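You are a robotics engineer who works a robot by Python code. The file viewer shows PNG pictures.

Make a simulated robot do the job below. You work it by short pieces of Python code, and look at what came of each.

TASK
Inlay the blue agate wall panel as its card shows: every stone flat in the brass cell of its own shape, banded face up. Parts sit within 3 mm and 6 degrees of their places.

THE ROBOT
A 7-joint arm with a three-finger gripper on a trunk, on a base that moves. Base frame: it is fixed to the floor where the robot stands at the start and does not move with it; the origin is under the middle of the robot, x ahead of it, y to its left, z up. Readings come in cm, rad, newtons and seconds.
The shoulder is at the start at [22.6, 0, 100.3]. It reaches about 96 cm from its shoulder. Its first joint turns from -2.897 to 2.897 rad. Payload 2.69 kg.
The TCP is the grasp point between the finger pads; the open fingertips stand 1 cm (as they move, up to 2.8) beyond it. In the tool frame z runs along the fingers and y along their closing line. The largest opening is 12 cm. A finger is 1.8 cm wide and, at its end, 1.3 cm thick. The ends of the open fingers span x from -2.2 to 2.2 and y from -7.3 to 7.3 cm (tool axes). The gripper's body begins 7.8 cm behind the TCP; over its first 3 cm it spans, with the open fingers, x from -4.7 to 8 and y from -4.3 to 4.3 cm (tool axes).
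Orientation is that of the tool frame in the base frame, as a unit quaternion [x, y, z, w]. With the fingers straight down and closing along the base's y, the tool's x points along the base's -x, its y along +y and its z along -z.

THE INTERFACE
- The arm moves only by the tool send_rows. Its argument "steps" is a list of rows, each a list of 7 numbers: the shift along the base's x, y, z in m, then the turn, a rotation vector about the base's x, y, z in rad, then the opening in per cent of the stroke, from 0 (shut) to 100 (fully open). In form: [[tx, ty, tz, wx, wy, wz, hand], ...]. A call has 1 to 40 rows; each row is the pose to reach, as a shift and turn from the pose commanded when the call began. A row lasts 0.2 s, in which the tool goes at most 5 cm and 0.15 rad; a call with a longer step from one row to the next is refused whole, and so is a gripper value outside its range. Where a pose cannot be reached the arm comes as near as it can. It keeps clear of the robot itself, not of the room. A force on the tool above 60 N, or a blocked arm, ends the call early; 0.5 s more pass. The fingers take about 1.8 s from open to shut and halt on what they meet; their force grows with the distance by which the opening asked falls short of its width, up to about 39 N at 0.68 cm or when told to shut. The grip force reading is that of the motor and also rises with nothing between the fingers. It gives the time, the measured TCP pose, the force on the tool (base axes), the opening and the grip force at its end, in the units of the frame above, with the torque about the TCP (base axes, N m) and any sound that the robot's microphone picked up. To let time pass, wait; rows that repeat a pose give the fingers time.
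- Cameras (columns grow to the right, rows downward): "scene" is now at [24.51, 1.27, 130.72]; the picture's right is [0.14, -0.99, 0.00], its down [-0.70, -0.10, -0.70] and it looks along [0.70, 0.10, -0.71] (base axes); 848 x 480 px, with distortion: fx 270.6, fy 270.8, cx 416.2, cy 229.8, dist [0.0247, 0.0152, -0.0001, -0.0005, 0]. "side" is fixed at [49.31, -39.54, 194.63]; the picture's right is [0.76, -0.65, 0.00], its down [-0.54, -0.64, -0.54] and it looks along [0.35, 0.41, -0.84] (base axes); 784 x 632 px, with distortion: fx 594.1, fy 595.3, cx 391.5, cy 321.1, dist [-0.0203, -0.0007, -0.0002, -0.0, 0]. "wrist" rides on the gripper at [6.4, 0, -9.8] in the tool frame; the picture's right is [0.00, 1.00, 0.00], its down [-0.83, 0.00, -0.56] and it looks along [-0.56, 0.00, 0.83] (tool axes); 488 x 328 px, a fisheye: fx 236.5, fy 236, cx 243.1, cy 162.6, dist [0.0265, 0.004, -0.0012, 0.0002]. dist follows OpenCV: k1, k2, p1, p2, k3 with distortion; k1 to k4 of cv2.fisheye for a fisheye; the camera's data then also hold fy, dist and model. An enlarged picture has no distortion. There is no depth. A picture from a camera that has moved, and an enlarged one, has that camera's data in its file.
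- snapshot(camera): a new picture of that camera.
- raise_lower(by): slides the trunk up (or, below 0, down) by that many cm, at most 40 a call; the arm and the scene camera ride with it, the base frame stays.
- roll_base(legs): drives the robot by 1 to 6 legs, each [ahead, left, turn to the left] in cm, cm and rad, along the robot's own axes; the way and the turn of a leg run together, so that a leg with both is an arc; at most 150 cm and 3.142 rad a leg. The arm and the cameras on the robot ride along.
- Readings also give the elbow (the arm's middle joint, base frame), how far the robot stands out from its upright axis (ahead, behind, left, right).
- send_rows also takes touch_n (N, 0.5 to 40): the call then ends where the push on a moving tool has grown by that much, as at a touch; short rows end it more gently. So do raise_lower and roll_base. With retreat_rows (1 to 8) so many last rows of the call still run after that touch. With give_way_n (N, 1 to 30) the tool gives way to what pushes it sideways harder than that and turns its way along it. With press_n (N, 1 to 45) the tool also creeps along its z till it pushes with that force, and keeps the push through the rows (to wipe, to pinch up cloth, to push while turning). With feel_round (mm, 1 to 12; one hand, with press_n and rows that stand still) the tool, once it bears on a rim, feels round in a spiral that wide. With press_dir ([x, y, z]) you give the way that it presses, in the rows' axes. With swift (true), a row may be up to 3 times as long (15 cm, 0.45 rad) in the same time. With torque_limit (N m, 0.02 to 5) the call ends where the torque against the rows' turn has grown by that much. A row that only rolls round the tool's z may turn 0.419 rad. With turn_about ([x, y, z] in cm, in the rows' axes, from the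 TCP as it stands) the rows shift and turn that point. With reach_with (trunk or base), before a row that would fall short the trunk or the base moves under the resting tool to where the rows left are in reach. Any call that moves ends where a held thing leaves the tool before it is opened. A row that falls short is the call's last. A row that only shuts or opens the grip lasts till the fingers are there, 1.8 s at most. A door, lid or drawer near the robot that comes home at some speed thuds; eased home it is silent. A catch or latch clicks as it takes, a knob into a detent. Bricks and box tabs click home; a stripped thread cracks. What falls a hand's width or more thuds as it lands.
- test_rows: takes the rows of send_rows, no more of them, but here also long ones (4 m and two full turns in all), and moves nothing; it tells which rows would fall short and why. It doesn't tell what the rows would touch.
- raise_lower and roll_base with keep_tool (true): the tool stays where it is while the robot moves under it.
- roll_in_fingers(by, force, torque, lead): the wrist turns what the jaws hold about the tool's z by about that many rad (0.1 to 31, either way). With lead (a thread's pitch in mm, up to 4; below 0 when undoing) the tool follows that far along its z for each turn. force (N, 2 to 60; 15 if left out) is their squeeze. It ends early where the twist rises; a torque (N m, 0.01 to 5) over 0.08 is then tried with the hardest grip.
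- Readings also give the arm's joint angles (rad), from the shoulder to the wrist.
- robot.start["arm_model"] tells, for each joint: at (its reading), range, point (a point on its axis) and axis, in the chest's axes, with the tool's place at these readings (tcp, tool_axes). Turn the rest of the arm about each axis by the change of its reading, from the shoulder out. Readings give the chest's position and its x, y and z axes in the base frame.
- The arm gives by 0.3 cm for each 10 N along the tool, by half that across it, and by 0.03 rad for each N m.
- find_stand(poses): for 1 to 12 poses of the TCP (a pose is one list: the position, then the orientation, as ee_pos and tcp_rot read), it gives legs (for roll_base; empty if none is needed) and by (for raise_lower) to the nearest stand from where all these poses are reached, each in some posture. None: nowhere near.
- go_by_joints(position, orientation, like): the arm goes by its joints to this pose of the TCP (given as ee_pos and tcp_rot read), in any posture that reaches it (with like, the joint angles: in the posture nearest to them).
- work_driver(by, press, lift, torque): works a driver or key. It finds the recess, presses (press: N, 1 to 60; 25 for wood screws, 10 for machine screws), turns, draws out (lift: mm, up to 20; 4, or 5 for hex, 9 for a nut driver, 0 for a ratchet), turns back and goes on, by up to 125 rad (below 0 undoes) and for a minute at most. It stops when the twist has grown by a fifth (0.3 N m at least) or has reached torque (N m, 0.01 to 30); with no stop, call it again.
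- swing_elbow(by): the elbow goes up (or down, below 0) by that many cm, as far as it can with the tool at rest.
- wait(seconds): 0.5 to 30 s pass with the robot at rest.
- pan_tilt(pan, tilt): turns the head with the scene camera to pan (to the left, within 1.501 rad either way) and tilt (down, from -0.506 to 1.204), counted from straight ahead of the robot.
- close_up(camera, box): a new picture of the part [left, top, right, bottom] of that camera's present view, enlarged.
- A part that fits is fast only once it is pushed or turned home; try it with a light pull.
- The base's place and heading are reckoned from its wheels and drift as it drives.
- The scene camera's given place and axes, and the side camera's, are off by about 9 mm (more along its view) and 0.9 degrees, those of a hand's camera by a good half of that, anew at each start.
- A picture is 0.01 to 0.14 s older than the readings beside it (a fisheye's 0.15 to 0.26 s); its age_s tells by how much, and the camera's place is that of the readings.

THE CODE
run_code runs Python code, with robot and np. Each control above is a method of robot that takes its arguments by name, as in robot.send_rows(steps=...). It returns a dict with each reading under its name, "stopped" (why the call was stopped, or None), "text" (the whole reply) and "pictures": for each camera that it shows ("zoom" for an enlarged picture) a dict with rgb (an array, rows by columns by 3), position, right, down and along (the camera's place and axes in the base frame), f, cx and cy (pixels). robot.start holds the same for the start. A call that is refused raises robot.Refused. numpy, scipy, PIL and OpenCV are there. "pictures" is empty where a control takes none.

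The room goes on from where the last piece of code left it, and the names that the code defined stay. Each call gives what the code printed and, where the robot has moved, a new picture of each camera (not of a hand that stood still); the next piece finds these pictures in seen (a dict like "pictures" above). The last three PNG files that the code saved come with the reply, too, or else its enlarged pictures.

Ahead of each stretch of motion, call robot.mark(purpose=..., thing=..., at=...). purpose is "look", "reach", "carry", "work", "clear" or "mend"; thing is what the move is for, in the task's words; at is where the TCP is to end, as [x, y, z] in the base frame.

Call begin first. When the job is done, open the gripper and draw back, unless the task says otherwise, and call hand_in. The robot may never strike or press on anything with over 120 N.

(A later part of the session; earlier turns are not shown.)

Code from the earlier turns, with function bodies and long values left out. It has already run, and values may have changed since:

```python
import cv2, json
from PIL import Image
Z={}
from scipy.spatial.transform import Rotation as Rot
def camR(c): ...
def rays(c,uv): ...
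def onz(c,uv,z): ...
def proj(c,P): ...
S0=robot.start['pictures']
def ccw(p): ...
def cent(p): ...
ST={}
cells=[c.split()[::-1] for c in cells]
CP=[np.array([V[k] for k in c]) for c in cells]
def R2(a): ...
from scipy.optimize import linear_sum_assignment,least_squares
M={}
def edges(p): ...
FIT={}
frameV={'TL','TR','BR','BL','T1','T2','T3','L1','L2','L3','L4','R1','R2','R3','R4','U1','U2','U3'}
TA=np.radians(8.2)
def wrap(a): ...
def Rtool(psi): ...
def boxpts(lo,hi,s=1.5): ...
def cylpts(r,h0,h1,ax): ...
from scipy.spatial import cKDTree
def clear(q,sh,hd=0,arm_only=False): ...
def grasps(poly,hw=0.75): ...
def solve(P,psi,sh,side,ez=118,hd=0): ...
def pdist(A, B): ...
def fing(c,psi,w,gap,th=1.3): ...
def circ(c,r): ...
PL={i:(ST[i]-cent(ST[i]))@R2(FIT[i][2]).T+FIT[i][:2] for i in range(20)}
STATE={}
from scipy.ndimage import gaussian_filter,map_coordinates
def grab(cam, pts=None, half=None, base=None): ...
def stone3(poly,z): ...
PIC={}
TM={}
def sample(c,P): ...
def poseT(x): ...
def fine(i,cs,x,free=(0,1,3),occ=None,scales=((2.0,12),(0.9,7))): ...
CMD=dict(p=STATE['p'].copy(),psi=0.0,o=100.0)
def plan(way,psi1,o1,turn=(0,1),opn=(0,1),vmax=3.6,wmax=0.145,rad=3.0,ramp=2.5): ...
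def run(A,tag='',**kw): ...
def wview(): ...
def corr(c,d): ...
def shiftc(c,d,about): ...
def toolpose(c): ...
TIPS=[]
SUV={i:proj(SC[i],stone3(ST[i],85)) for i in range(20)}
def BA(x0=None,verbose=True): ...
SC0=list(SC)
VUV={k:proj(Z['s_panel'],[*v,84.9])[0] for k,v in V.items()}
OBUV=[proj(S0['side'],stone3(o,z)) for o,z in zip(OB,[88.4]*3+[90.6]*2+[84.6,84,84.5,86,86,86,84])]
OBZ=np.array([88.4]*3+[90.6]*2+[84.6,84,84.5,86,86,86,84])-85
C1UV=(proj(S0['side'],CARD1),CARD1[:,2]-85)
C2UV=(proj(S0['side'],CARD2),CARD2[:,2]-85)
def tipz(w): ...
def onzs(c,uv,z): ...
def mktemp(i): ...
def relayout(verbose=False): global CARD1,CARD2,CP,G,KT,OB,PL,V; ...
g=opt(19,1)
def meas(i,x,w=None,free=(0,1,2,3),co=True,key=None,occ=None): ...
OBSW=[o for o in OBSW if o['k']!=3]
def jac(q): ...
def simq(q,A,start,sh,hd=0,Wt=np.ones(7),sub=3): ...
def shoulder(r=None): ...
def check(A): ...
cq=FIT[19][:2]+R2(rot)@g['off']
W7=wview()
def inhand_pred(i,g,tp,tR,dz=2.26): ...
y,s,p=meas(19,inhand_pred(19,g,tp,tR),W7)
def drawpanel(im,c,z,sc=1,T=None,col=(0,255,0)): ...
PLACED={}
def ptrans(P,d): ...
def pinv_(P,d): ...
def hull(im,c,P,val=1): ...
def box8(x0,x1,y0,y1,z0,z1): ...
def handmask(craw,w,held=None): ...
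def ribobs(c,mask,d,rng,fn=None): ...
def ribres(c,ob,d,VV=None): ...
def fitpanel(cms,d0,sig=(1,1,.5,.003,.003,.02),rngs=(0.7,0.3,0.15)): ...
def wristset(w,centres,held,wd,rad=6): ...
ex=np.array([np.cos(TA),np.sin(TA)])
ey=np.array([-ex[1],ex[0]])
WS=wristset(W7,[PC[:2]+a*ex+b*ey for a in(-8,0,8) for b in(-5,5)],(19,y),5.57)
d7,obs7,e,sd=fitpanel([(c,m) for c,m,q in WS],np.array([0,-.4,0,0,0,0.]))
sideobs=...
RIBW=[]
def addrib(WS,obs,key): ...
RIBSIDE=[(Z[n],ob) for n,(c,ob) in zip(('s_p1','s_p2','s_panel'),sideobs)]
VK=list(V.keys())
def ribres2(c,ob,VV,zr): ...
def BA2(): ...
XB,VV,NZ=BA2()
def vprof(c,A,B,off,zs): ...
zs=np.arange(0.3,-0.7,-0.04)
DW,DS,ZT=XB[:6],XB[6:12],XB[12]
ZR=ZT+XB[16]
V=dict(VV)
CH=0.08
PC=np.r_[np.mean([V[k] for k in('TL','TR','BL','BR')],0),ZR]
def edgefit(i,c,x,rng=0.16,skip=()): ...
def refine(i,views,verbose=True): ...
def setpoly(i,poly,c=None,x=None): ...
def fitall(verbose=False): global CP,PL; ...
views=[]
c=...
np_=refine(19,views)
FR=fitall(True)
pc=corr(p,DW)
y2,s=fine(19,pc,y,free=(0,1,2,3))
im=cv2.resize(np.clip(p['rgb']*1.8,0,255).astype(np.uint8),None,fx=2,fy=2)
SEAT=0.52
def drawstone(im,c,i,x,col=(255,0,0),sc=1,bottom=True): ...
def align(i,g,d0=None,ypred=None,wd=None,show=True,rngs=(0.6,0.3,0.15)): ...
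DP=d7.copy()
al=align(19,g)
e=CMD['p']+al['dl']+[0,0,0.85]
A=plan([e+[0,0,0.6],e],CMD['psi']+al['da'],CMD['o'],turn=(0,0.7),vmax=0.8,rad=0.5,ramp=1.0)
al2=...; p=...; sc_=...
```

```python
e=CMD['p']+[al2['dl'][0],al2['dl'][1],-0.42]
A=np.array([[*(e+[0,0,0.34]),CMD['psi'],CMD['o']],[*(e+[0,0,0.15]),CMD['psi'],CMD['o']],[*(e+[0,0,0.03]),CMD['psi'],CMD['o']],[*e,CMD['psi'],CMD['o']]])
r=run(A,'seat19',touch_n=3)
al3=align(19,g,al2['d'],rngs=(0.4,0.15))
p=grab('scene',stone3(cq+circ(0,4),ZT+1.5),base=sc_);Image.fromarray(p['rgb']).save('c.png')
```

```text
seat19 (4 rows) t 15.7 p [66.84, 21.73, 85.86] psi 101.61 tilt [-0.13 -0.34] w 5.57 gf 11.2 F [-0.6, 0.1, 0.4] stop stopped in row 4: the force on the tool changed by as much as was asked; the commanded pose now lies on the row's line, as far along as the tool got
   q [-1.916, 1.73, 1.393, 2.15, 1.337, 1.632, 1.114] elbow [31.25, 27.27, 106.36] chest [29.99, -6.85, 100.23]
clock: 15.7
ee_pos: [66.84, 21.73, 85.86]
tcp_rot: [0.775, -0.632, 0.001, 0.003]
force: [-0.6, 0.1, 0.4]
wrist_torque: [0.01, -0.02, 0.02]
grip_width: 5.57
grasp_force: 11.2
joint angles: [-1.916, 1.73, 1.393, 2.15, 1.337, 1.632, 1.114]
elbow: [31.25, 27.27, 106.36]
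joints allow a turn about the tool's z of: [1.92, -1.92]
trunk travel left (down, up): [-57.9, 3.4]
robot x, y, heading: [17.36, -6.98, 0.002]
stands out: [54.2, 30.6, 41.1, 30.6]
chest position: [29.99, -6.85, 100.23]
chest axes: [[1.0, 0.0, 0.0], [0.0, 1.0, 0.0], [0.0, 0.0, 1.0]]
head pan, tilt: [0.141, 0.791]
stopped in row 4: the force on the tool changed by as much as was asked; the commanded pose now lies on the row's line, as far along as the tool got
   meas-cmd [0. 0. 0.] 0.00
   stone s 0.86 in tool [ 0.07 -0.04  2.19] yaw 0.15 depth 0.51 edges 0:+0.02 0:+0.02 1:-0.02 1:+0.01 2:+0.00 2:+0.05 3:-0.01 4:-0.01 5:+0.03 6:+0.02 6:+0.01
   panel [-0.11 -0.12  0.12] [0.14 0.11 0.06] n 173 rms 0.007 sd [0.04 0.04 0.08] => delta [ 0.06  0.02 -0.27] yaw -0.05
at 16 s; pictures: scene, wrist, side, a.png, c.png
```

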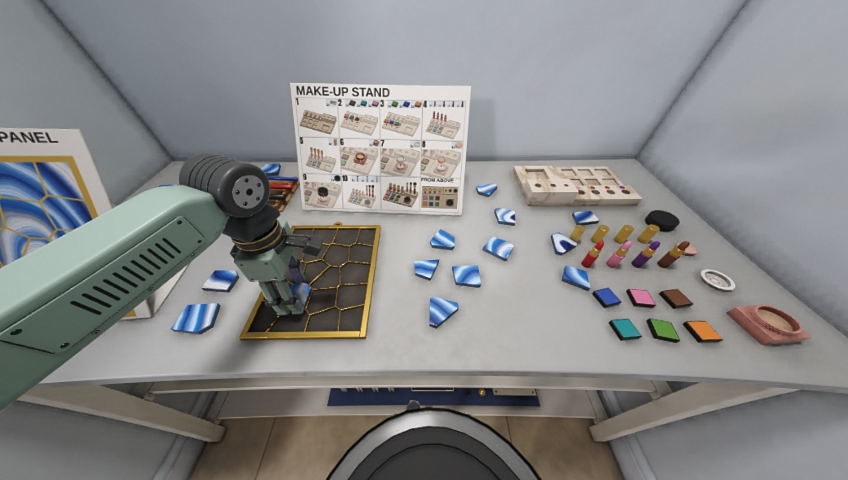

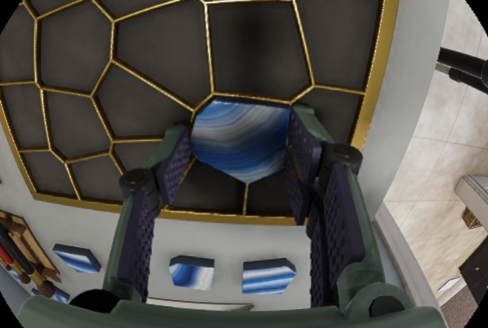

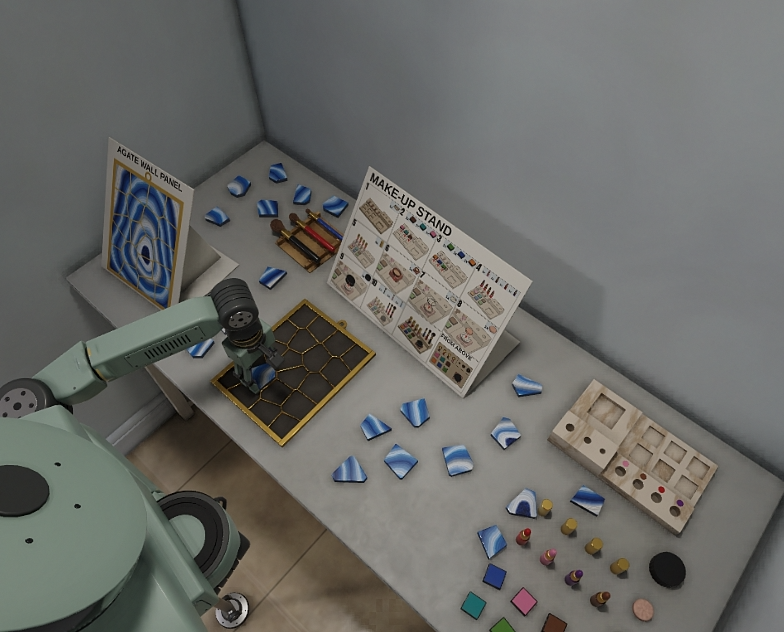

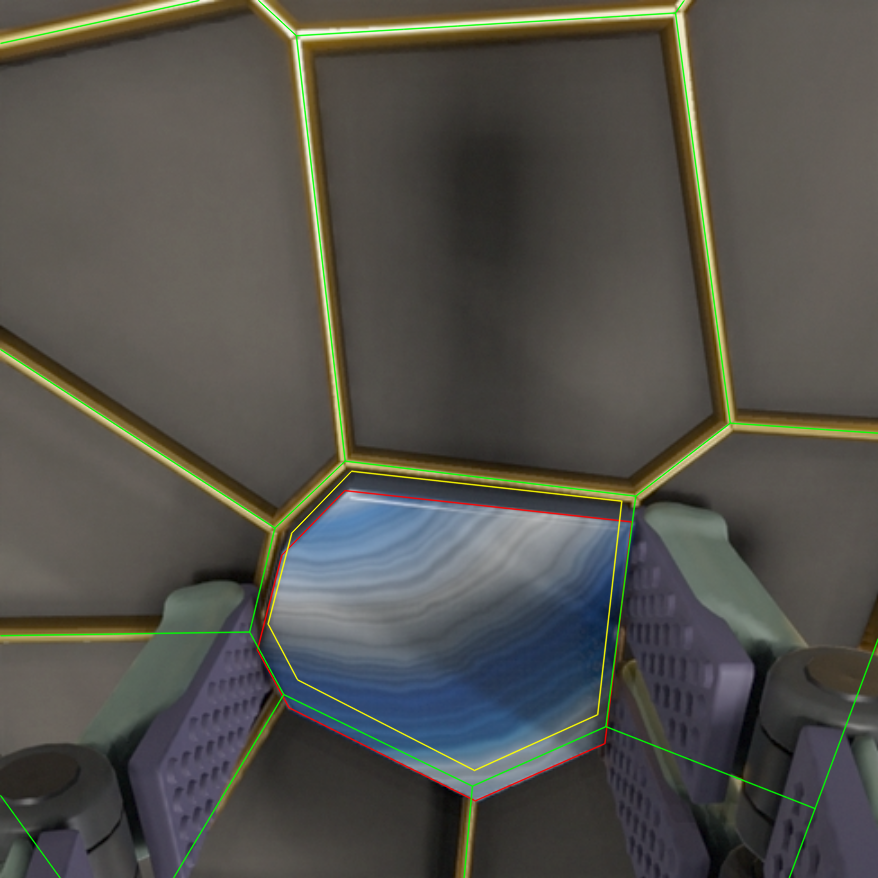

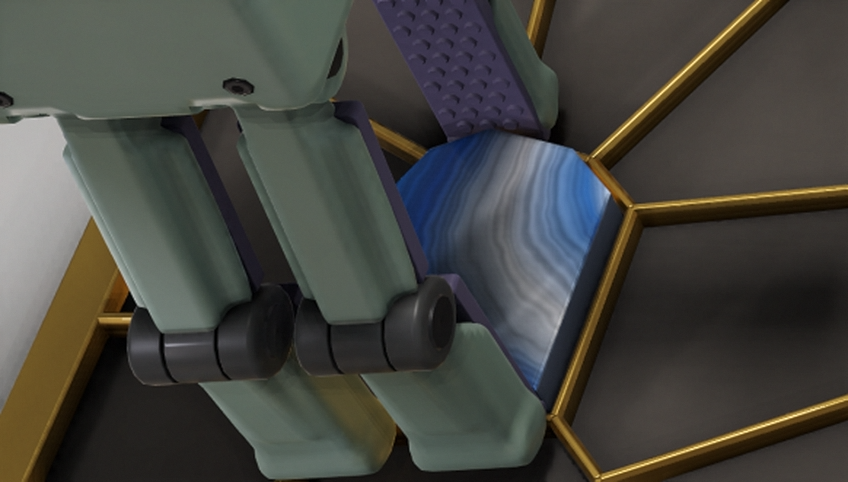

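```python
CMD.update(p=e+[0,0,0.1],psi=A[-1,3])
robot.mark(purpose='clear',thing='agate stone in the fourth row, second cell',at=[float(v) for v in CMD['p']+[0,0,1.5]])
o=(g['w']+0.9)/12*100
A=np.array([[*CMD['p'],CMD['psi'],o]]+[[*(CMD['p']+[0,0,h]),CMD['psi'],o] for h in(0.3,1.1,1.45,1.5)])
r=run(A,'release19')
def seat(i,d0,wd=None,show=True):
    w=wview();tp,tR=toolpose(w);wd=wd or STATE['r']['grip_width']
    x0=np.r_[ptrans(np.array([[*FIT[i][:2],ZR+SEAT]]),d0)[0],FIT[i][2]+d0[5],d0[3],d0[4]]
    y,s,p=meas(i,x0[:4],w);pc=corr(p,DW);y6,s6=fine(i,pc,np.r_[y,d0[3:5]],free=(0,1,2,3,4,5),scales=((0.9,7),))
    cam=corr(w,DW)['position'];u=(cam[:2]-tp[:2]);u/=np.linalg.norm(u);v=np.array([-u[1],u[0]])
    cs=[tp[:2]+1.5*u]+[c for c in(tp[:2]+8*u,tp[:2]+3*u+7*v,tp[:2]+3*u-7*v) if (np.abs((c-PC[:2])@R2(TA))<[14,11]).all()]
    WS=wristset(w,cs,(i,y),wd,rad=5.5)
    d,obs,e,sd=fitpanel([(c,m) for c,m,q in WS],np.array(d0),rngs=(0.6,0.3,0.15),sig=(.5,.5,.25,.004,.004,.01))
    Ps=pinv_(y6[None,:3],d)[0];x=np.r_[Ps,y6[3]-d[5]]
    print('   seat %d: s %.2f offset'%(i,s6),Ps-[*FIT[i][:2],ZR+SEAT],'yaw %.2f tilt'%np.degrees(wrap(x[3]-FIT[i][2])),np.degrees(y6[4:6]-d[3:5]),'ribs',len(e),'%.3f'%e.std(),'panel',d[:3],np.degrees(d[5]).round(2))
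    if show:
        c,m,q=WS[0];im=cv2.resize((255*(q['rgb']/255.)**0.7).astype(np.uint8),None,fx=1.8,fy=1.8);Image.fromarray(im).save('b.png')
    return dict(x=x,d=d,s=s6,tilt=np.degrees(y6[4:6]-d[3:5]),off=Ps-[*FIT[i][:2],ZR+SEAT],WS=WS,obs=obs,w=w)
se=seat(19,al3['d'])
p=grab('scene',stone3(cq+circ(0,4),ZT+1.0),base=sc_);Image.fromarray(p['rgb']).save('c.png')
```

```text
release19 (5 rows) t 17.3 p [66.87, 21.81, 87.4] psi 101.61 tilt [-0.13 -0.34] w 6.46 gf 0.0 F [-0.2, -0.5, -0.1] stop None
   q [-1.916, 1.745, 1.361, 2.138, 1.307, 1.651, 1.117] elbow [31.32, 27.02, 107.17] chest [30.0, -6.84, 100.23]
   meas-cmd [ 0.14  0.09 -0.01] -0.13
   seat 19: s 0.92 offset [-0.06 -0.03  0.17] yaw 0.33 tilt [-0.1   0.26] ribs 160 0.008 panel [ 0.04 -0.05  0.17] -0.07
at 17 s; pictures: scene, wrist, side, b.png, c.png
```

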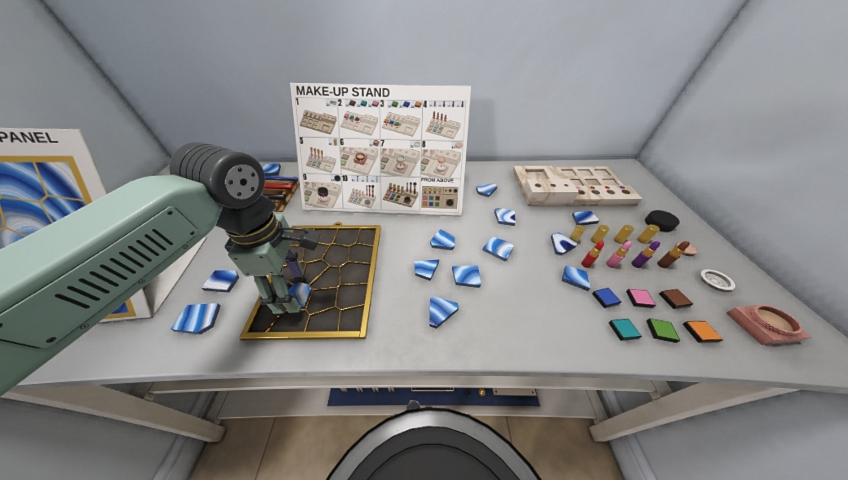

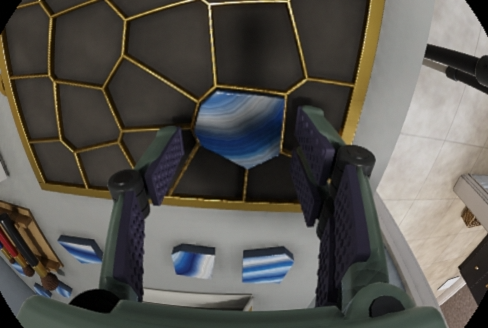

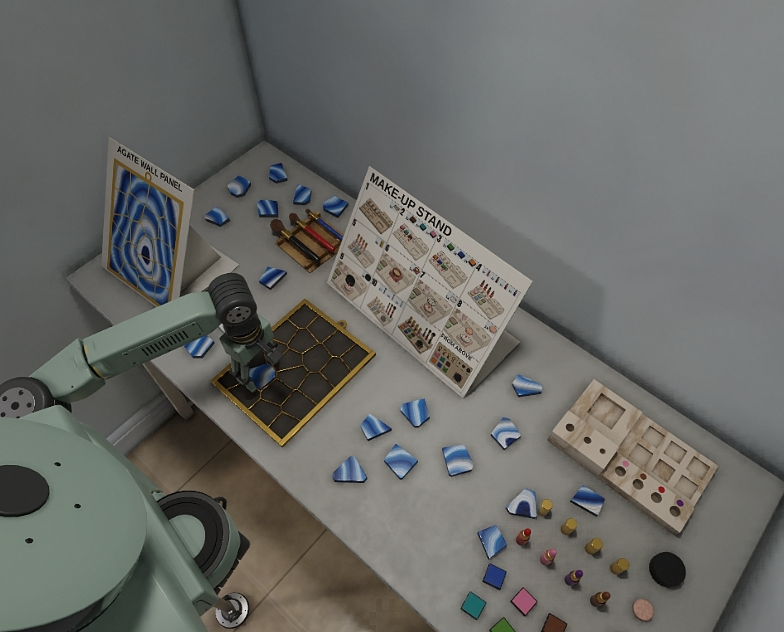

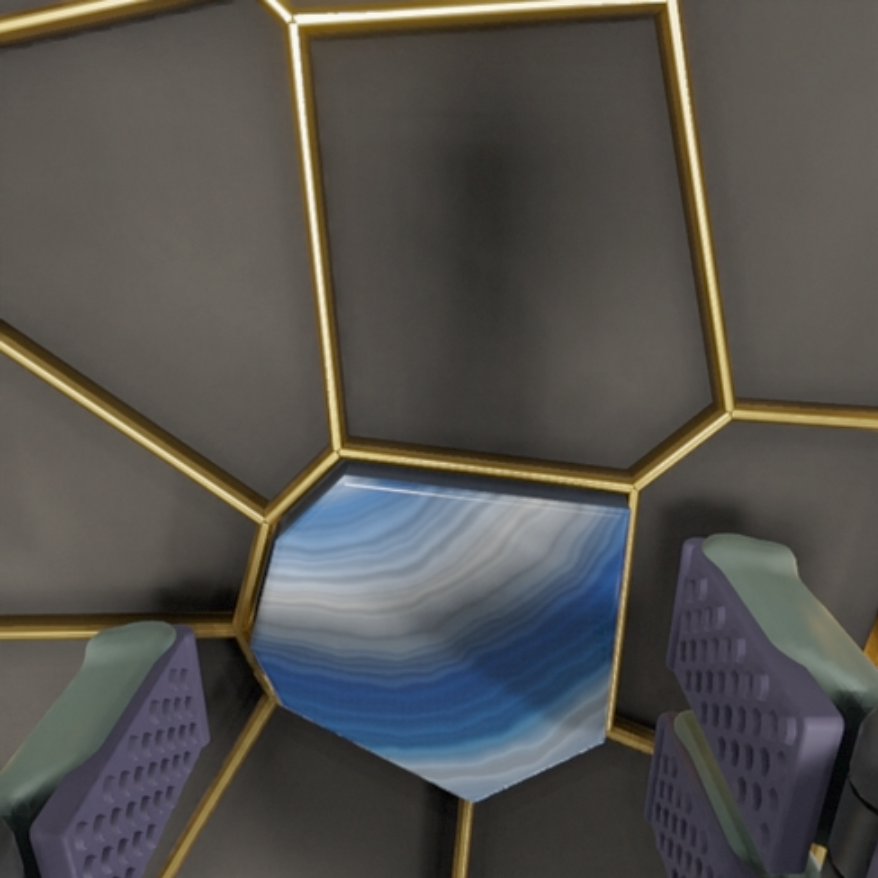

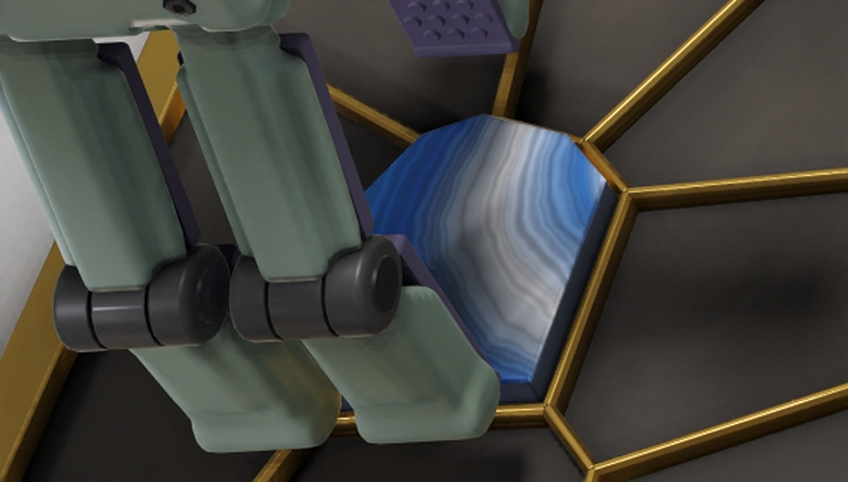

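```python
def topanel(c,d):
    c=dict(c);Q=Rot.from_rotvec(d[3:6]).as_matrix();c['position']=pinv_(np.array(c['position'],float)[None],d)[0];c['right'],c['down'],c['along']=camR(c)@Q;return c
def armocc(c):
    # rough mask of the hand and arm in a fixed camera (c in the model frame)
    m=np.zeros(c['rgb'].shape[:2],np.uint8);P,Rt=CMD['p'],Rtool(CMD['psi']);h=STATE['r']['grip_width']/2;tz=tipz(2*h)
    for b in(box8(-2.5,2.5,h-.3,h+2.4,-8,tz+.2),box8(-1.3,1.3,-h-2.4,-h+.3,-8,tz+.2),box8(-4.9,3.2,-4.5,4.5,-22,-6.5),box8(3,8.6,-2,2,-13,-7.5)): hull(m,c,b@Rt.T+P)
    return m
def occf(masks):
    def f(c,P):
        m=[m for cc,m in masks if cc is c][0];uv=proj(c,P.reshape(-1,3)).round().astype(int);H,W=m.shape
        return (m[np.clip(uv[:,1],0,H-1),np.clip(uv[:,0],0,W-1)]>0).reshape(P.shape[:2])
    return f
PLACED[19]=se['x'].copy();PLACED[19][2]=ZR+SEAT
sd_=corr(grab('side',stone3(cq+circ(0,9),ZT),base=corr(S0['side'],DS)),DS)
dd,ob,e,sd=fitpanel([(sd_,armocc(sd_))],np.zeros(6),sig=(1,1,.01,1e-4,1e-4,.01),rngs=(0.3,0.15));print('side',dd,len(e),e.std());sdp=topanel(sd_,dd)
scn=[grab('scene',stone3(c_+circ(0,7),ZT+1),base=sc_) for c_ in(cq,PC[:2]+5*ex-3*ey,PC[:2]-6*ex-5*ey)]
P=onz(scn[0],proj(scn[0],[*V['O1'],ZR]),ZR)
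im=scn[0]['rgb'].copy();drawpanel(im,scn[0],ZR);Image.fromarray(im).save('a.png')
wp=topanel(se['WS'][0][0],se['d'])
x0=se['x'].copy()
for nm,cs in(('wrist',[wp]),('side',[sdp]),('both',[wp,sdp])):
    x,s=fine(19,cs,x0,free=(0,1,2,3) if nm!='side' else (0,1,3),occ=occf([(wp,0*armocc(wp)),(sdp,armocc(sdp))]));print(nm,x[:3]-[*FIT[19][:2],ZR],s)
im=sdp['rgb'].copy();drawstone(im,sdp,19,x);drawpanel(im,sdp,ZR);Image.fromarray(im).save('b.png')
```

```text
side [ 0.01 -0.02  0.   -0.   -0.    0.  ] 82 0.007510610003125965
wrist [-0.06 -0.04  0.69] 0.9186677979196933
side [-0.06 -0.02  0.69] 0.936455116973712
both [-0.06 -0.03  0.68] 0.9239799843498999
at 17 s; pictures: a.png, b.png
```

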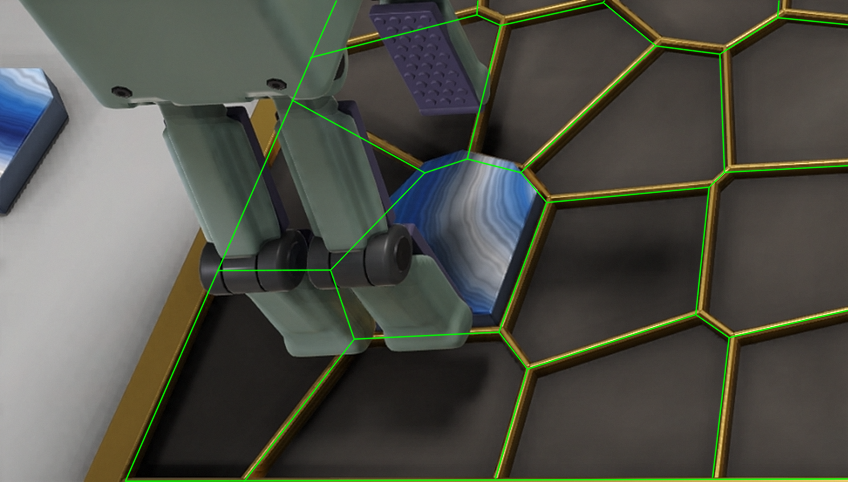

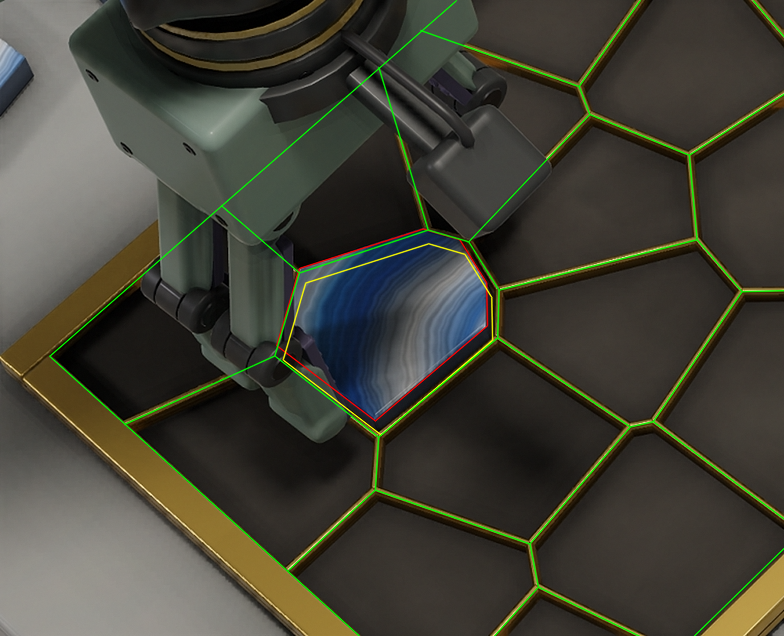

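```python
dsc,ob,e,sd=fitpanel([(c,armocc(c)) for c in scn],np.zeros(6),sig=(1,1,1,.02,.02,.02),rngs=(0.5,0.3,0.15));print('scene',dsc[:3],np.degrees(dsc[3:]),len(e),e.std())
scp=topanel(scn[0],dsc)
for nm,cs in(('scene+side',[scp,sdp]),('all',[wp,sdp,scp])):
    x,s=fine(19,cs,x0,free=(0,1,2,3),occ=occf([(wp,0*armocc(wp)),(sdp,armocc(sdp)),(scp,armocc(scp))]));print(nm,x[:3]-[*FIT[19][:2],ZR],s)
for z in(0.5,0.6,0.7):
    print(z,[fine(19,c,np.r_[x[:2],ZR+z,x[3]],occ=occf([(c,armocc(c)*(c is not wp))]),scales=((0.9,7),))[0][:2]-FIT[19][:2] for c in(wp,sdp,scp)])
```

```text
scene [-0.23 -0.42  0.7 ] [-0.34 -0.27 -0.25] 212 0.009607623626747237
scene+side [-0.06 -0.05  0.74] 0.9362809015564033
all [-0.06 -0.04  0.71] 0.926109969153227
0.5 [array([-0.05,  0.08]), array([-0.03,  0.08]), array([0.07, 0.09])]
0.6 [array([-0.06,  0.02]), array([-0.04,  0.03]), array([0.01, 0.03])]
0.7 [array([-0.06, -0.04]), array([-0.06, -0.03]), array([-0.05, -0.03])]
at 17 s; pictures: none, as the robot has not moved
```

```python
SEAT=0.70;PLACED[19][2]=ZR+SEAT
o7=[o for o in OBSW if o['k']==7 and o['i']==7][0];c=shiftc(corr(o7['c'],DW),NZ[7],o7['c']['tp'])
x,s=fine(7,c,[*cent(ST[7]),ZT,0],free=(0,1,2,3));q=TM[7]['poly']@R2(x[3]).T+x[:2];t,n,L=edges(q);k=np.argmax([(c['position'][:2]-q[k])@n[k] for k in range(len(q))])
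zs=np.arange(0.1,-1.5,-0.04);print([(round(float(z),2),int(v[0]),int(v[2])) for z,v in zip(zs,vprof(c,q[k],q[(k+1)%len(q)],0,x[2]+zs))])
w=se['w'];tp,tR=toolpose(w);wd=STATE['r']['grip_width']
def tipmodel(wd): return np.array([[x_,sg*wd/2,tipz(wd)] for sg,x_ in((-1,.9),(-1,-.9),(1,2.2),(1,.4),(1,-.4),(1,-2.2))])
Pm=pinv_(tipmodel(wd)@tR.T+tp,se['d'])
pz=topanel(robot.close_up(camera='scene',box=[270,262,312,318])['pictures']['zoom'],dsc)
pw=grab('wrist',tipmodel(wd)[:2]@tR.T+tp+[[0,0,0.8],[0,0,-0.8]],base=corr(w,DW));pw=topanel(corr(pw,DW),se['d'])
for nm,c in(('a.png',pz),('b.png',pw)):
    im=cv2.resize((255*(c['rgb']/255.)**0.6).astype(np.uint8),None,fx=2,fy=2,interpolation=cv2.INTER_CUBIC)
    for P in Pm:
        for dz,col in((0,(255,0,0)),(-.2,(0,255,0))): cv2.circle(im,tuple(((proj(c,P+[0,0,dz])[0]+.5)*2-.5).round().astype(int)),2,col,-1)
    Image.fromarray(im).save(nm)
```

```text
[(0.1, 61, 125), (0.06, 64, 125), (0.02, 82, 133), (-0.02, 67, 111), (-0.06, 58, 90), (-0.1, 58, 81), (-0.14, 47, 65), (-0.18, 47, 63), (-0.22, 46, 63), (-0.26, 47, 63), (-0.3, 47, 63), (-0.34, 46, 63), (-0.38, 46, 62), (-0.42, 46, 62), (-0.46, 45, 61), (-0.5, 45, 60), (-0.54, 44, 60), (-0.58, 44, 59), (-0.62, 43, 58), (-0.66, 43, 58), (-0.7, 42, 57), (-0.74, 42, 56), (-0.78, 42, 56), (-0.82, 41, 56), (-0.86, 41, 56), (-0.9, 41, 56), (-0.94, 41, 55), (-0.98, 40, 53), (-1.02, 32, 43), (-1.06, 19, 27), (-1.1, 17, 21), (-1.14, 16, 18), (-1.18, 38, 37), (-1.22, 93, 90), (-1.26, 99, 97), (-1.3, 103, 100), (-1.34, 106, 104), (-1.38, 110, 108), (-1.42, 114, 112), (-1.46, 117, 115)]
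at 17 s; pictures: a.png, b.png
```

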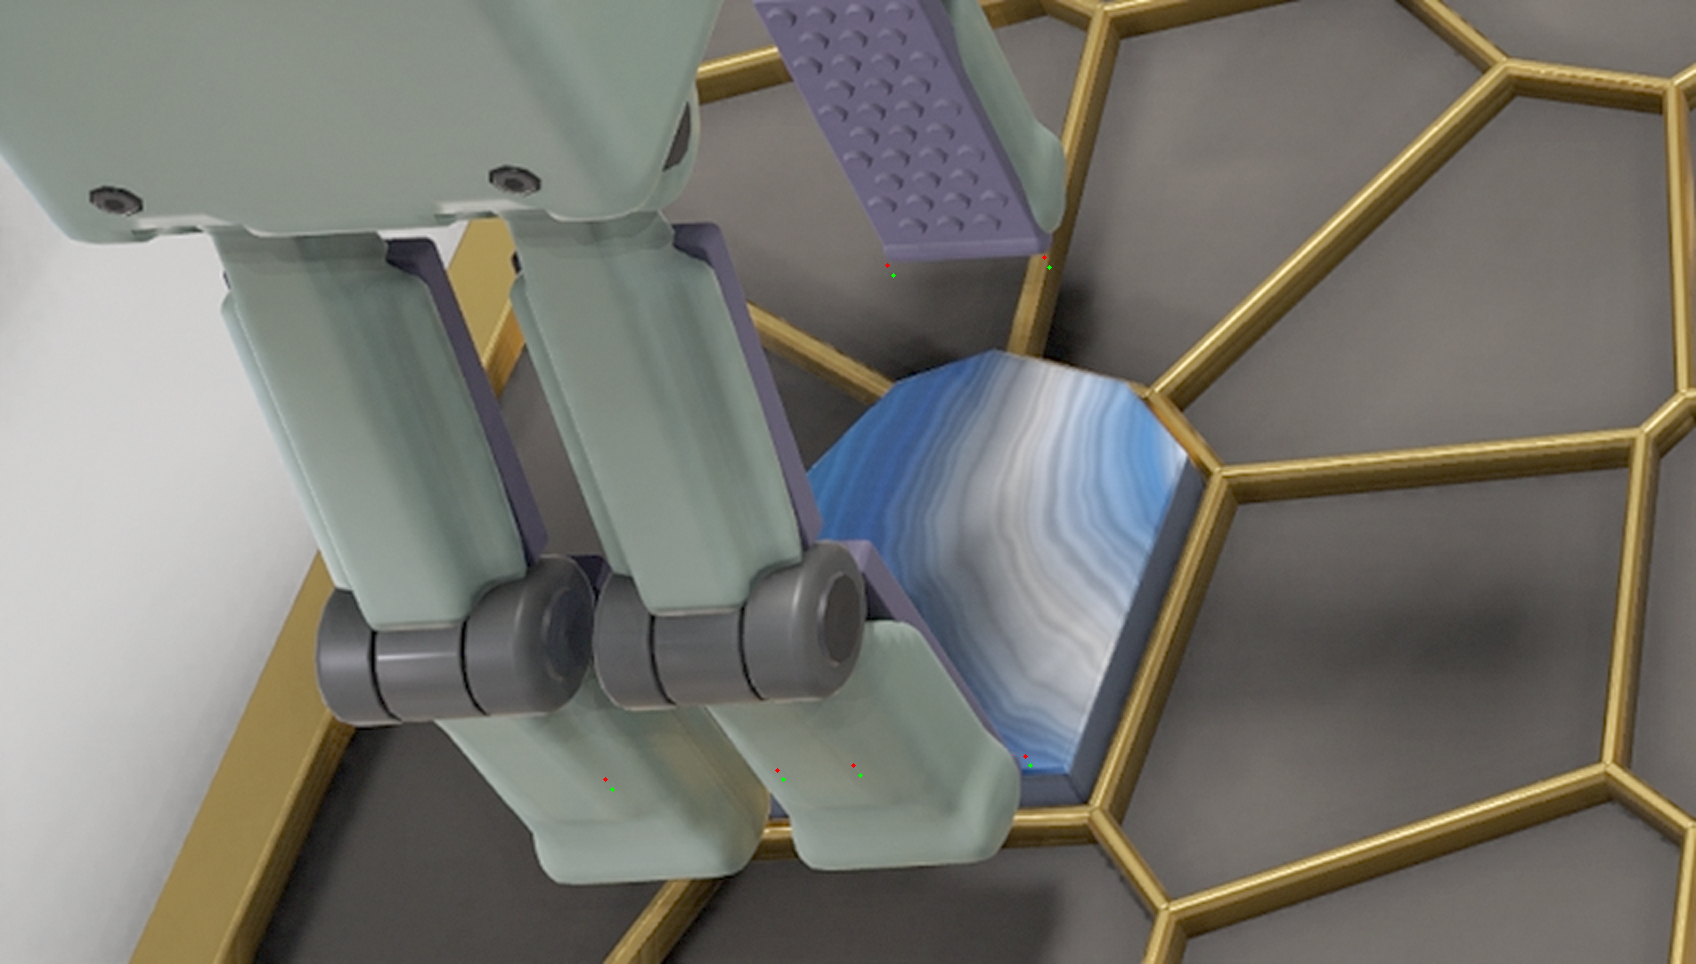

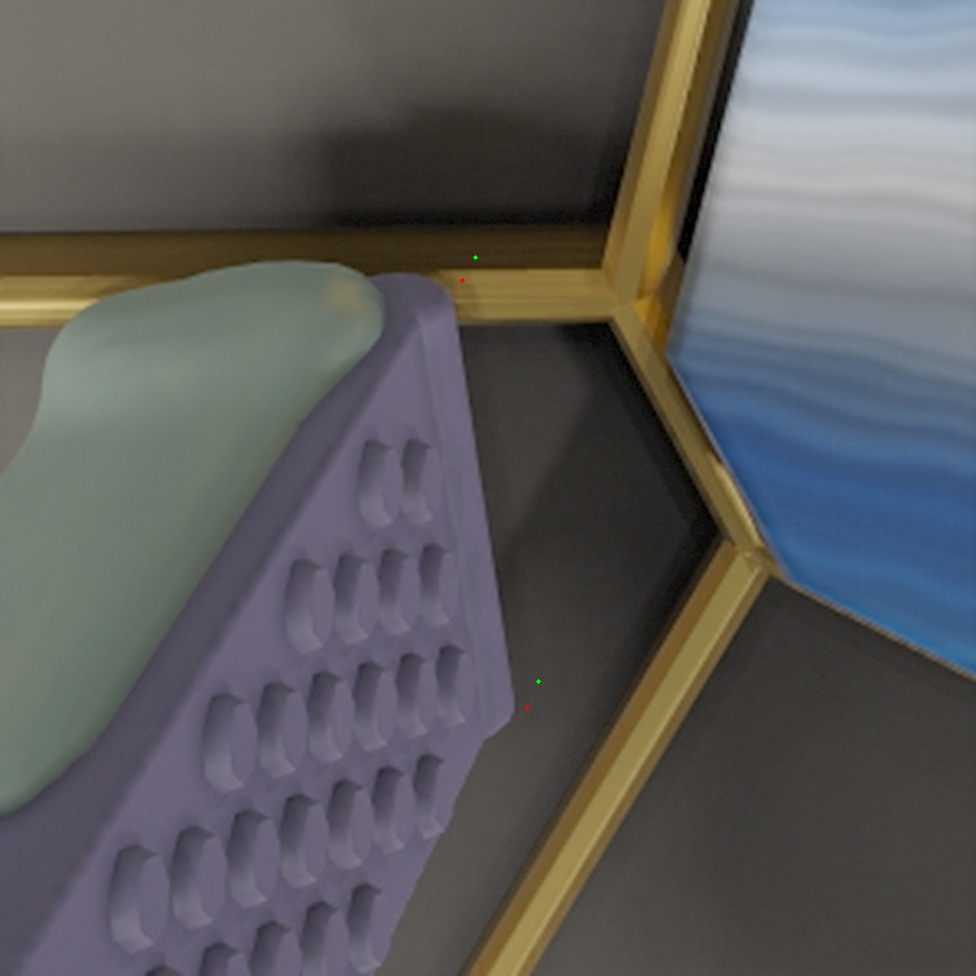

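```python
TH=1.2
L_h=np.vstack([boxpts([-3.0,-4.3,-13],[3.0,4.3,-7.3],1),boxpts([-5.0,-2,-14],[-3,2,-7.8],1),boxpts([3,-1.6,-14],[8.7,1.6,-8],1),cylpts(4.4,-21,-13,'z')])
L_f=np.vstack([boxpts([-2.3,2,-7.8],[2.3,5.4,-0.5],1),boxpts([-2.2,2.5,-1],[2.2,4.8,2.6],1),boxpts([-1.1,-5.4,-7.8],[1.1,-2,-0.5],1),boxpts([-.9,-4.8,-1],[.9,-2.5,2.6],1)])
tp_=pinv_(tp[None],se['d'])[0]
ims=[]
for cam,base,cf in(('scene',sc_,lambda c:topanel(c,dsc)),('side',corr(S0['side'],DS),lambda c:corr(c,DS))):
    c=cf(grab(cam,box8(-9,9,-9,9,-20,3)@tR.T+tp_,base=base));im=c['rgb'].copy()
    for b in(box8(-3,3,-4.3,4.3,-13,-7.3),box8(-5,-3,-2,2,-14,-7.8),box8(3,8.7,-1.6,1.6,-14,-8),cylpts(4.4,-21,-13,'z'),box8(-2.3,2.3,2,5.4,-7.8,-.5)):
        cv2.polylines(im,[cv2.convexHull(proj(c,b@tR.T+tp_).astype(np.int32))],True,(255,0,0),1)
    ims.append(im)
Image.fromarray(ims[0]).save('a.png');Image.fromarray(ims[1]).save('b.png')
cs=corr(S0['side'],DS);OB=[ccw(onz(cs,uv,ZT+z-0.2*(z<0))[:,:2]) for uv,z in zip(OBUV,OBZ)]
CARD1=onzs(cs,C1UV[0],ZT+C1UV[1]*1.02);CARD2=onzs(cs,C2UV[0],ZT+C2UV[1]*1.02);KT=cKDTree(np.vstack([CARD1,CARD2]))
G={i:grasps(TM[i]['poly']) for i in range(20)}
shA,_=shoulder();OPT={}
for i in range(6,19):
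    OPT[i]=[]
    for g_ in G[i]:
        if g_['sc']<0.5: continue
        cp=cent(ST[i])+g_['off'];rot=wrap(FIT[i][2]);cq_=FIT[i][:2]+R2(rot)@g_['off']
        g_['cl']=min(pdist(a,b) for a in fing(cp,g_['psi'],g_['w'],0.5,1.5) for b in OB)
        f=fing(cq_,g_['psi']+rot,g_['w'],0.3);g_['over']=[j for j in range(20) if j!=i and min(pdist(a,PL[j]) for a in f)<0.1]
        qa=solve(np.array([*cp,85.3]),g_['psi'],shA,1,108);qb=solve(np.array([*cq_,85.9]),g_['psi']+rot,shA,1,108)
        g_['qa'],g_['qb']=qa[6],qb[6];g_['hc']=clear(qa,shA)[0];OPT[i].append(g_)
        print(i,'k%d sc%.2f w%.1f psi %4.0f -> %4.0f q7 %5.2f -> %5.2f cl %.1f hc %.1f q4 %.2f %.2f'%(g_['k'],g_['sc'],g_['w'],np.degrees(g_['psi']),np.degrees(wrap(g_['psi']+rot)),qa[6],qb[6],g_['cl'],g_['hc'],qa[3],qb[3]),g_['over'])
```

```text
6 k0 sc0.95 w5.5 psi  -57 ->  118 q7 -1.84 ->  0.98 cl 1.8 hc 5.7 q4 1.08 1.75 [7, 12]
6 k3 sc0.90 w4.5 psi -166 ->    8 q7  0.13 ->  2.86 cl 3.4 hc 5.1 q4 0.99 1.80 [9]
6 k1 sc0.80 w4.3 psi   27 -> -158 q7  3.01 -> -0.50 cl 4.6 hc 5.1 q4 1.05 1.77 [9]
7 k3 sc1.17 w5.2 psi    2 ->  -82 q7 -2.98 -> -1.80 cl 4.1 hc 3.2 q4 1.63 1.58 [6]
7 k4 sc1.08 w4.5 psi   93 ->    8 q7  1.72 ->  2.90 cl 6.1 hc 3.8 q4 1.63 1.58 [11]
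7 k2 sc1.01 w4.5 psi  -83 -> -168 q7 -1.48 -> -0.31 cl 6.7 hc 0.2 q4 1.62 1.58 [9, 11]
7 k0 sc0.98 w5.2 psi -177 ->   99 q7  0.15 ->  1.34 cl 4.2 hc 3.4 q4 1.64 1.58 [6, 9]
8 k2 sc0.87 w5.3 psi   90 ->  -89 q7  1.81 -> -2.15 cl 6.1 hc 5.5 q4 1.81 2.17 [4, 13]
8 k0 sc0.87 w5.3 psi  -79 ->  102 q7 -1.52 ->  0.80 cl 6.1 hc 5.4 q4 1.82 2.16 [4, 13]
8 k1 sc0.82 w6.2 psi    7 -> -172 q7 -3.03 -> -0.70 cl 3.3 hc 3.1 q4 1.82 2.16 [16]
8 k4 sc0.82 w6.2 psi -160 ->   21 q7 -0.10 ->  2.21 cl 2.9 hc 3.3 q4 1.81 2.17 [16]
9 k3 sc1.15 w5.5 psi  -26 ->  -92 q7  2.68 -> -1.77 cl 23.2 hc 5.3 q4 1.94 1.84 [11, 12, 14]
9 k5 sc0.57 w5.4 psi   88 ->   23 q7  0.71 ->  2.51 cl 21.2 hc 3.9 q4 1.91 1.80 [1, 3, 6, 7, 11]
9 k2 sc0.55 w5.4 psi -117 ->  177 q7 -1.99 -> -0.18 cl 19.7 hc 3.9 q4 1.92 1.79 [1, 3, 6, 7, 11]
10 k2 sc1.10 w4.9 psi  165 -> -110 q7 -0.70 -> -1.34 cl 27.8 hc 13.2 q4 2.19 2.01 [0, 12]
10 k3 sc1.03 w4.7 psi  -77 ->    8 q7 -2.80 ->  2.85 cl 26.9 hc 13.1 q4 2.22 2.01 [12, 14, 19]
11 k2 sc0.95 w5.4 psi -174 -> -176 q7 -1.33 -> -0.29 cl 19.9 hc 14.8 q4 2.23 1.67 [3, 7]
11 k4 sc0.92 w5.4 psi   14 ->   13 q7  1.67 ->  2.70 cl 19.1 hc 17.2 q4 2.23 1.67 [3, 7, 9]
11 k0 sc0.88 w4.7 psi   90 ->   88 q7  0.35 ->  1.39 cl 21.0 hc 14.1 q4 2.23 1.67 [9]
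11 k3 sc0.88 w4.7 psi  -80 ->  -82 q7 -2.98 -> -1.94 cl 18.0 hc 14.3 q4 2.23 1.68 [9]
12 k0 sc1.20 w4.9 psi  138 ->   70 q7 -0.49 ->  1.73 cl 26.8 hc 21.1 q4 2.49 1.93 [6, 9, 10]
12 k2 sc1.20 w5.6 psi  -99 -> -167 q7 -2.65 -> -0.39 cl 26.4 hc 21.8 q4 2.52 1.93 [10, 14]
12 k4 sc1.08 w5.4 psi    6 ->  -62 q7  1.79 -> -2.24 cl 25.0 hc 20.9 q4 2.49 1.96 [6, 9, 10, 19]
13 k2 sc0.99 w5.5 psi  -33 -> -172 q7  2.53 -> -0.73 cl 12.7 hc 8.6 q4 1.90 2.32 [15, 18]
13 k5 sc0.99 w5.5 psi  154 ->   15 q7 -0.73 ->  2.29 cl 12.2 hc 9.0 q4 1.90 2.32 [15]
13 k1 sc0.84 w5.1 psi -107 ->  114 q7 -2.46 ->  0.56 cl 13.3 hc 9.9 q4 1.90 2.32 [8, 18]
13 k3 sc0.84 w5.1 psi   61 ->  -78 q7  0.89 -> -2.37 cl 13.6 hc 12.1 q4 1.89 2.33 [8, 18]
14 k1 sc1.08 w4.5 psi  -69 ->  156 q7 -2.50 ->  0.13 cl 8.6 hc 0.1 q4 0.88 1.99 [6, 9, 12, 16]
14 k4 sc0.57 w4.7 psi  149 ->   13 q7  0.01 ->  2.60 cl 6.6 hc 2.2 q4 0.87 2.00 [1, 6, 9, 12, 16]
15 k4 sc0.91 w5.0 psi -103 ->    6 q7 -2.29 ->  2.65 cl 3.5 hc 4.5 q4 1.44 2.27 [13, 19]
15 k2 sc0.80 w4.9 psi   87 -> -165 q7  0.68 -> -0.66 cl 5.1 hc 8.0 q4 1.43 2.26 [13, 19]
16 k1 sc1.20 w5.2 psi  129 ->  104 q7 -0.35 ->  0.93 cl 0.8 hc 19.5 q4 1.56 2.12 [1, 14, 15]
16 k5 sc1.20 w4.9 psi    0 ->  -24 q7  1.88 ->  3.14 cl -0.4 hc 19.6 q4 1.55 2.15 [8, 13, 14, 15]
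16 k3 sc0.74 w5.7 psi -134 -> -159 q7 -2.08 -> -0.77 cl -1.8 hc 18.5 q4 1.60 2.14 [8, 13, 14, 19]
17 k1 sc1.07 w3.8 psi  108 -> -171 q7  0.33 -> -0.64 cl 1.5 hc 22.0 q4 0.88 1.83 [3]
17 k3 sc1.07 w3.8 psi  -77 ->    4 q7 -2.74 ->  2.58 cl 1.5 hc 22.0 q4 0.88 1.83 [3]
17 k0 sc1.04 w5.3 psi    4 ->   85 q7  2.11 ->  1.15 cl 3.4 hc 21.7 q4 0.91 1.83 [4]
17 k2 sc0.72 w5.2 psi -163 ->  -82 q7 -1.23 -> -2.20 cl 2.7 hc 22.0 q4 0.88 1.83 [3, 4]
18 k2 sc1.02 w4.8 psi  174 ->  -67 q7 -1.41 -> -2.61 cl -0.6 hc 23.8 q4 1.89 2.48 [13]
18 k1 sc1.01 w4.0 psi   68 -> -173 q7  0.44 -> -0.75 cl 0.2 hc 23.5 q4 1.86 2.46 [5]
18 k3 sc0.96 w4.0 psi -105 ->   14 q7 -2.81 ->  2.28 cl -0.3 hc 23.0 q4 1.87 2.47 [5]
18 k0 sc0.71 w4.6 psi  -20 ->   99 q7  1.98 ->  0.79 cl 0.3 hc 23.5 q4 1.86 2.46 [5, 13]
at 17 s; pictures: a.png, b.png
```

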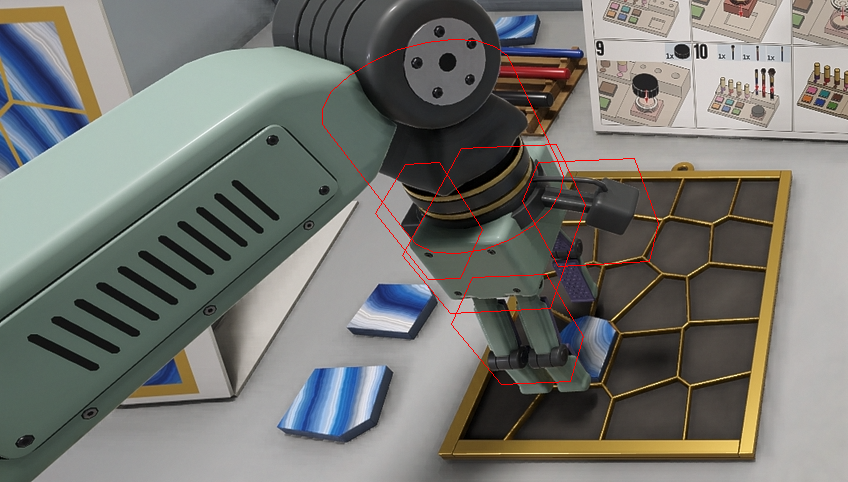

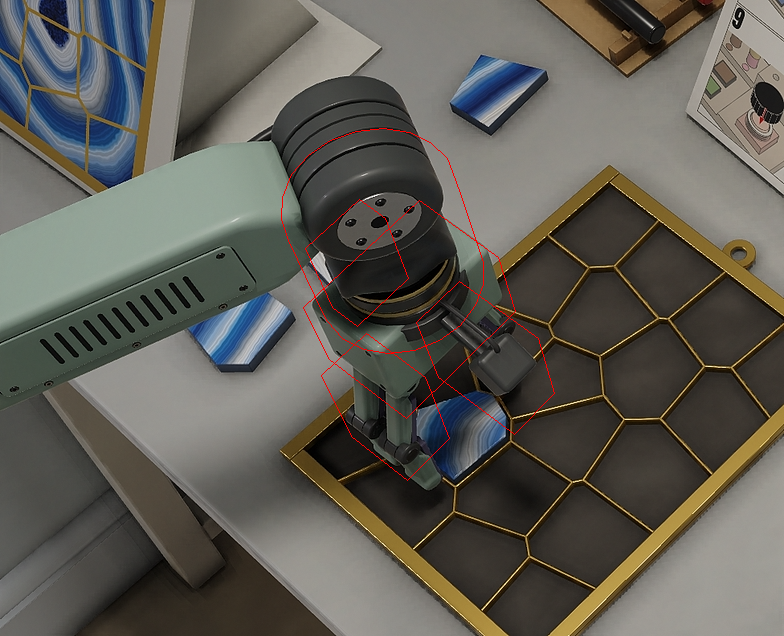

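```python
import random
CAND={i:[g_ for g_ in OPT[i] if abs(g_['qa'])<2.75 and abs(g_['qb'])<2.75 and g_['cl']>0.1 and g_['hc']>2] for i in OPT}
def seqcost(seq,ch):
    q=1.12;P=np.array([66.8,21.7]);done={19};c=0
    for i in seq:
        g_=CAND[i][ch[i]];cp=cent(ST[i]);cq_=FIT[i][:2]
        for (Pn,qn) in((cp,g_['qa']),(cq_,g_['qb'])):
            c+=max(np.linalg.norm(Pn-P)/3.6,abs(qn-q)/0.145)+2*abs(qn-q);P,q=Pn,qn
        c+=14*any(j in done for j in g_['over'])+35*(1.2-g_['sc'])+4*max(0,4-g_['hc']);done.add(i)
    return c
bestall=(9e9,)
for rep in range(6):
    seq=list(range(6,19));random.shuffle(seq);ch={i:0 for i in seq};cur=seqcost(seq,ch)
    for it in range(5000):
        s2=list(seq);c2=dict(ch)
        if random.random()<0.7: s2.insert(random.randrange(13),s2.pop(random.randrange(13)))
        if random.random()<0.5: i=random.choice(seq);c2[i]=random.randrange(len(CAND[i]))
        v=seqcost(s2,c2)
        if v<cur-8*(1-it/5000)*np.log(random.random()): seq,ch,cur=s2,c2,v
        if cur<bestall[0]: bestall=(cur,list(seq),dict(ch))
done={19}
for i in bestall[1]:
    g_=CAND[i][bestall[2][i]];print(i,'k',g_['k'],'%.2f %.2f'%(g_['qa'],g_['qb']),[j for j in g_['over'] if j in done]);done.add(i)
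print(bestall[0])
```

```text
16 k 1 -0.35 0.93 []
17 k 1 0.33 -0.64 []
10 k 2 -0.70 -1.34 []
8 k 0 -1.52 0.80 []
13 k 5 -0.73 2.29 []
9 k 3 2.68 -1.77 []
6 k 0 -1.84 0.98 []
15 k 2 0.68 -0.66 [13, 19]
11 k 2 -1.33 -0.29 []
7 k 0 0.15 1.34 [6, 9]
18 k 1 0.44 -0.75 []
12 k 0 -0.49 1.73 [6, 9, 10]
14 k 4 0.01 2.60 [6, 9, 12, 16]
562.3822302077502
at 17 s; pictures: none, as the robot has not moved
```

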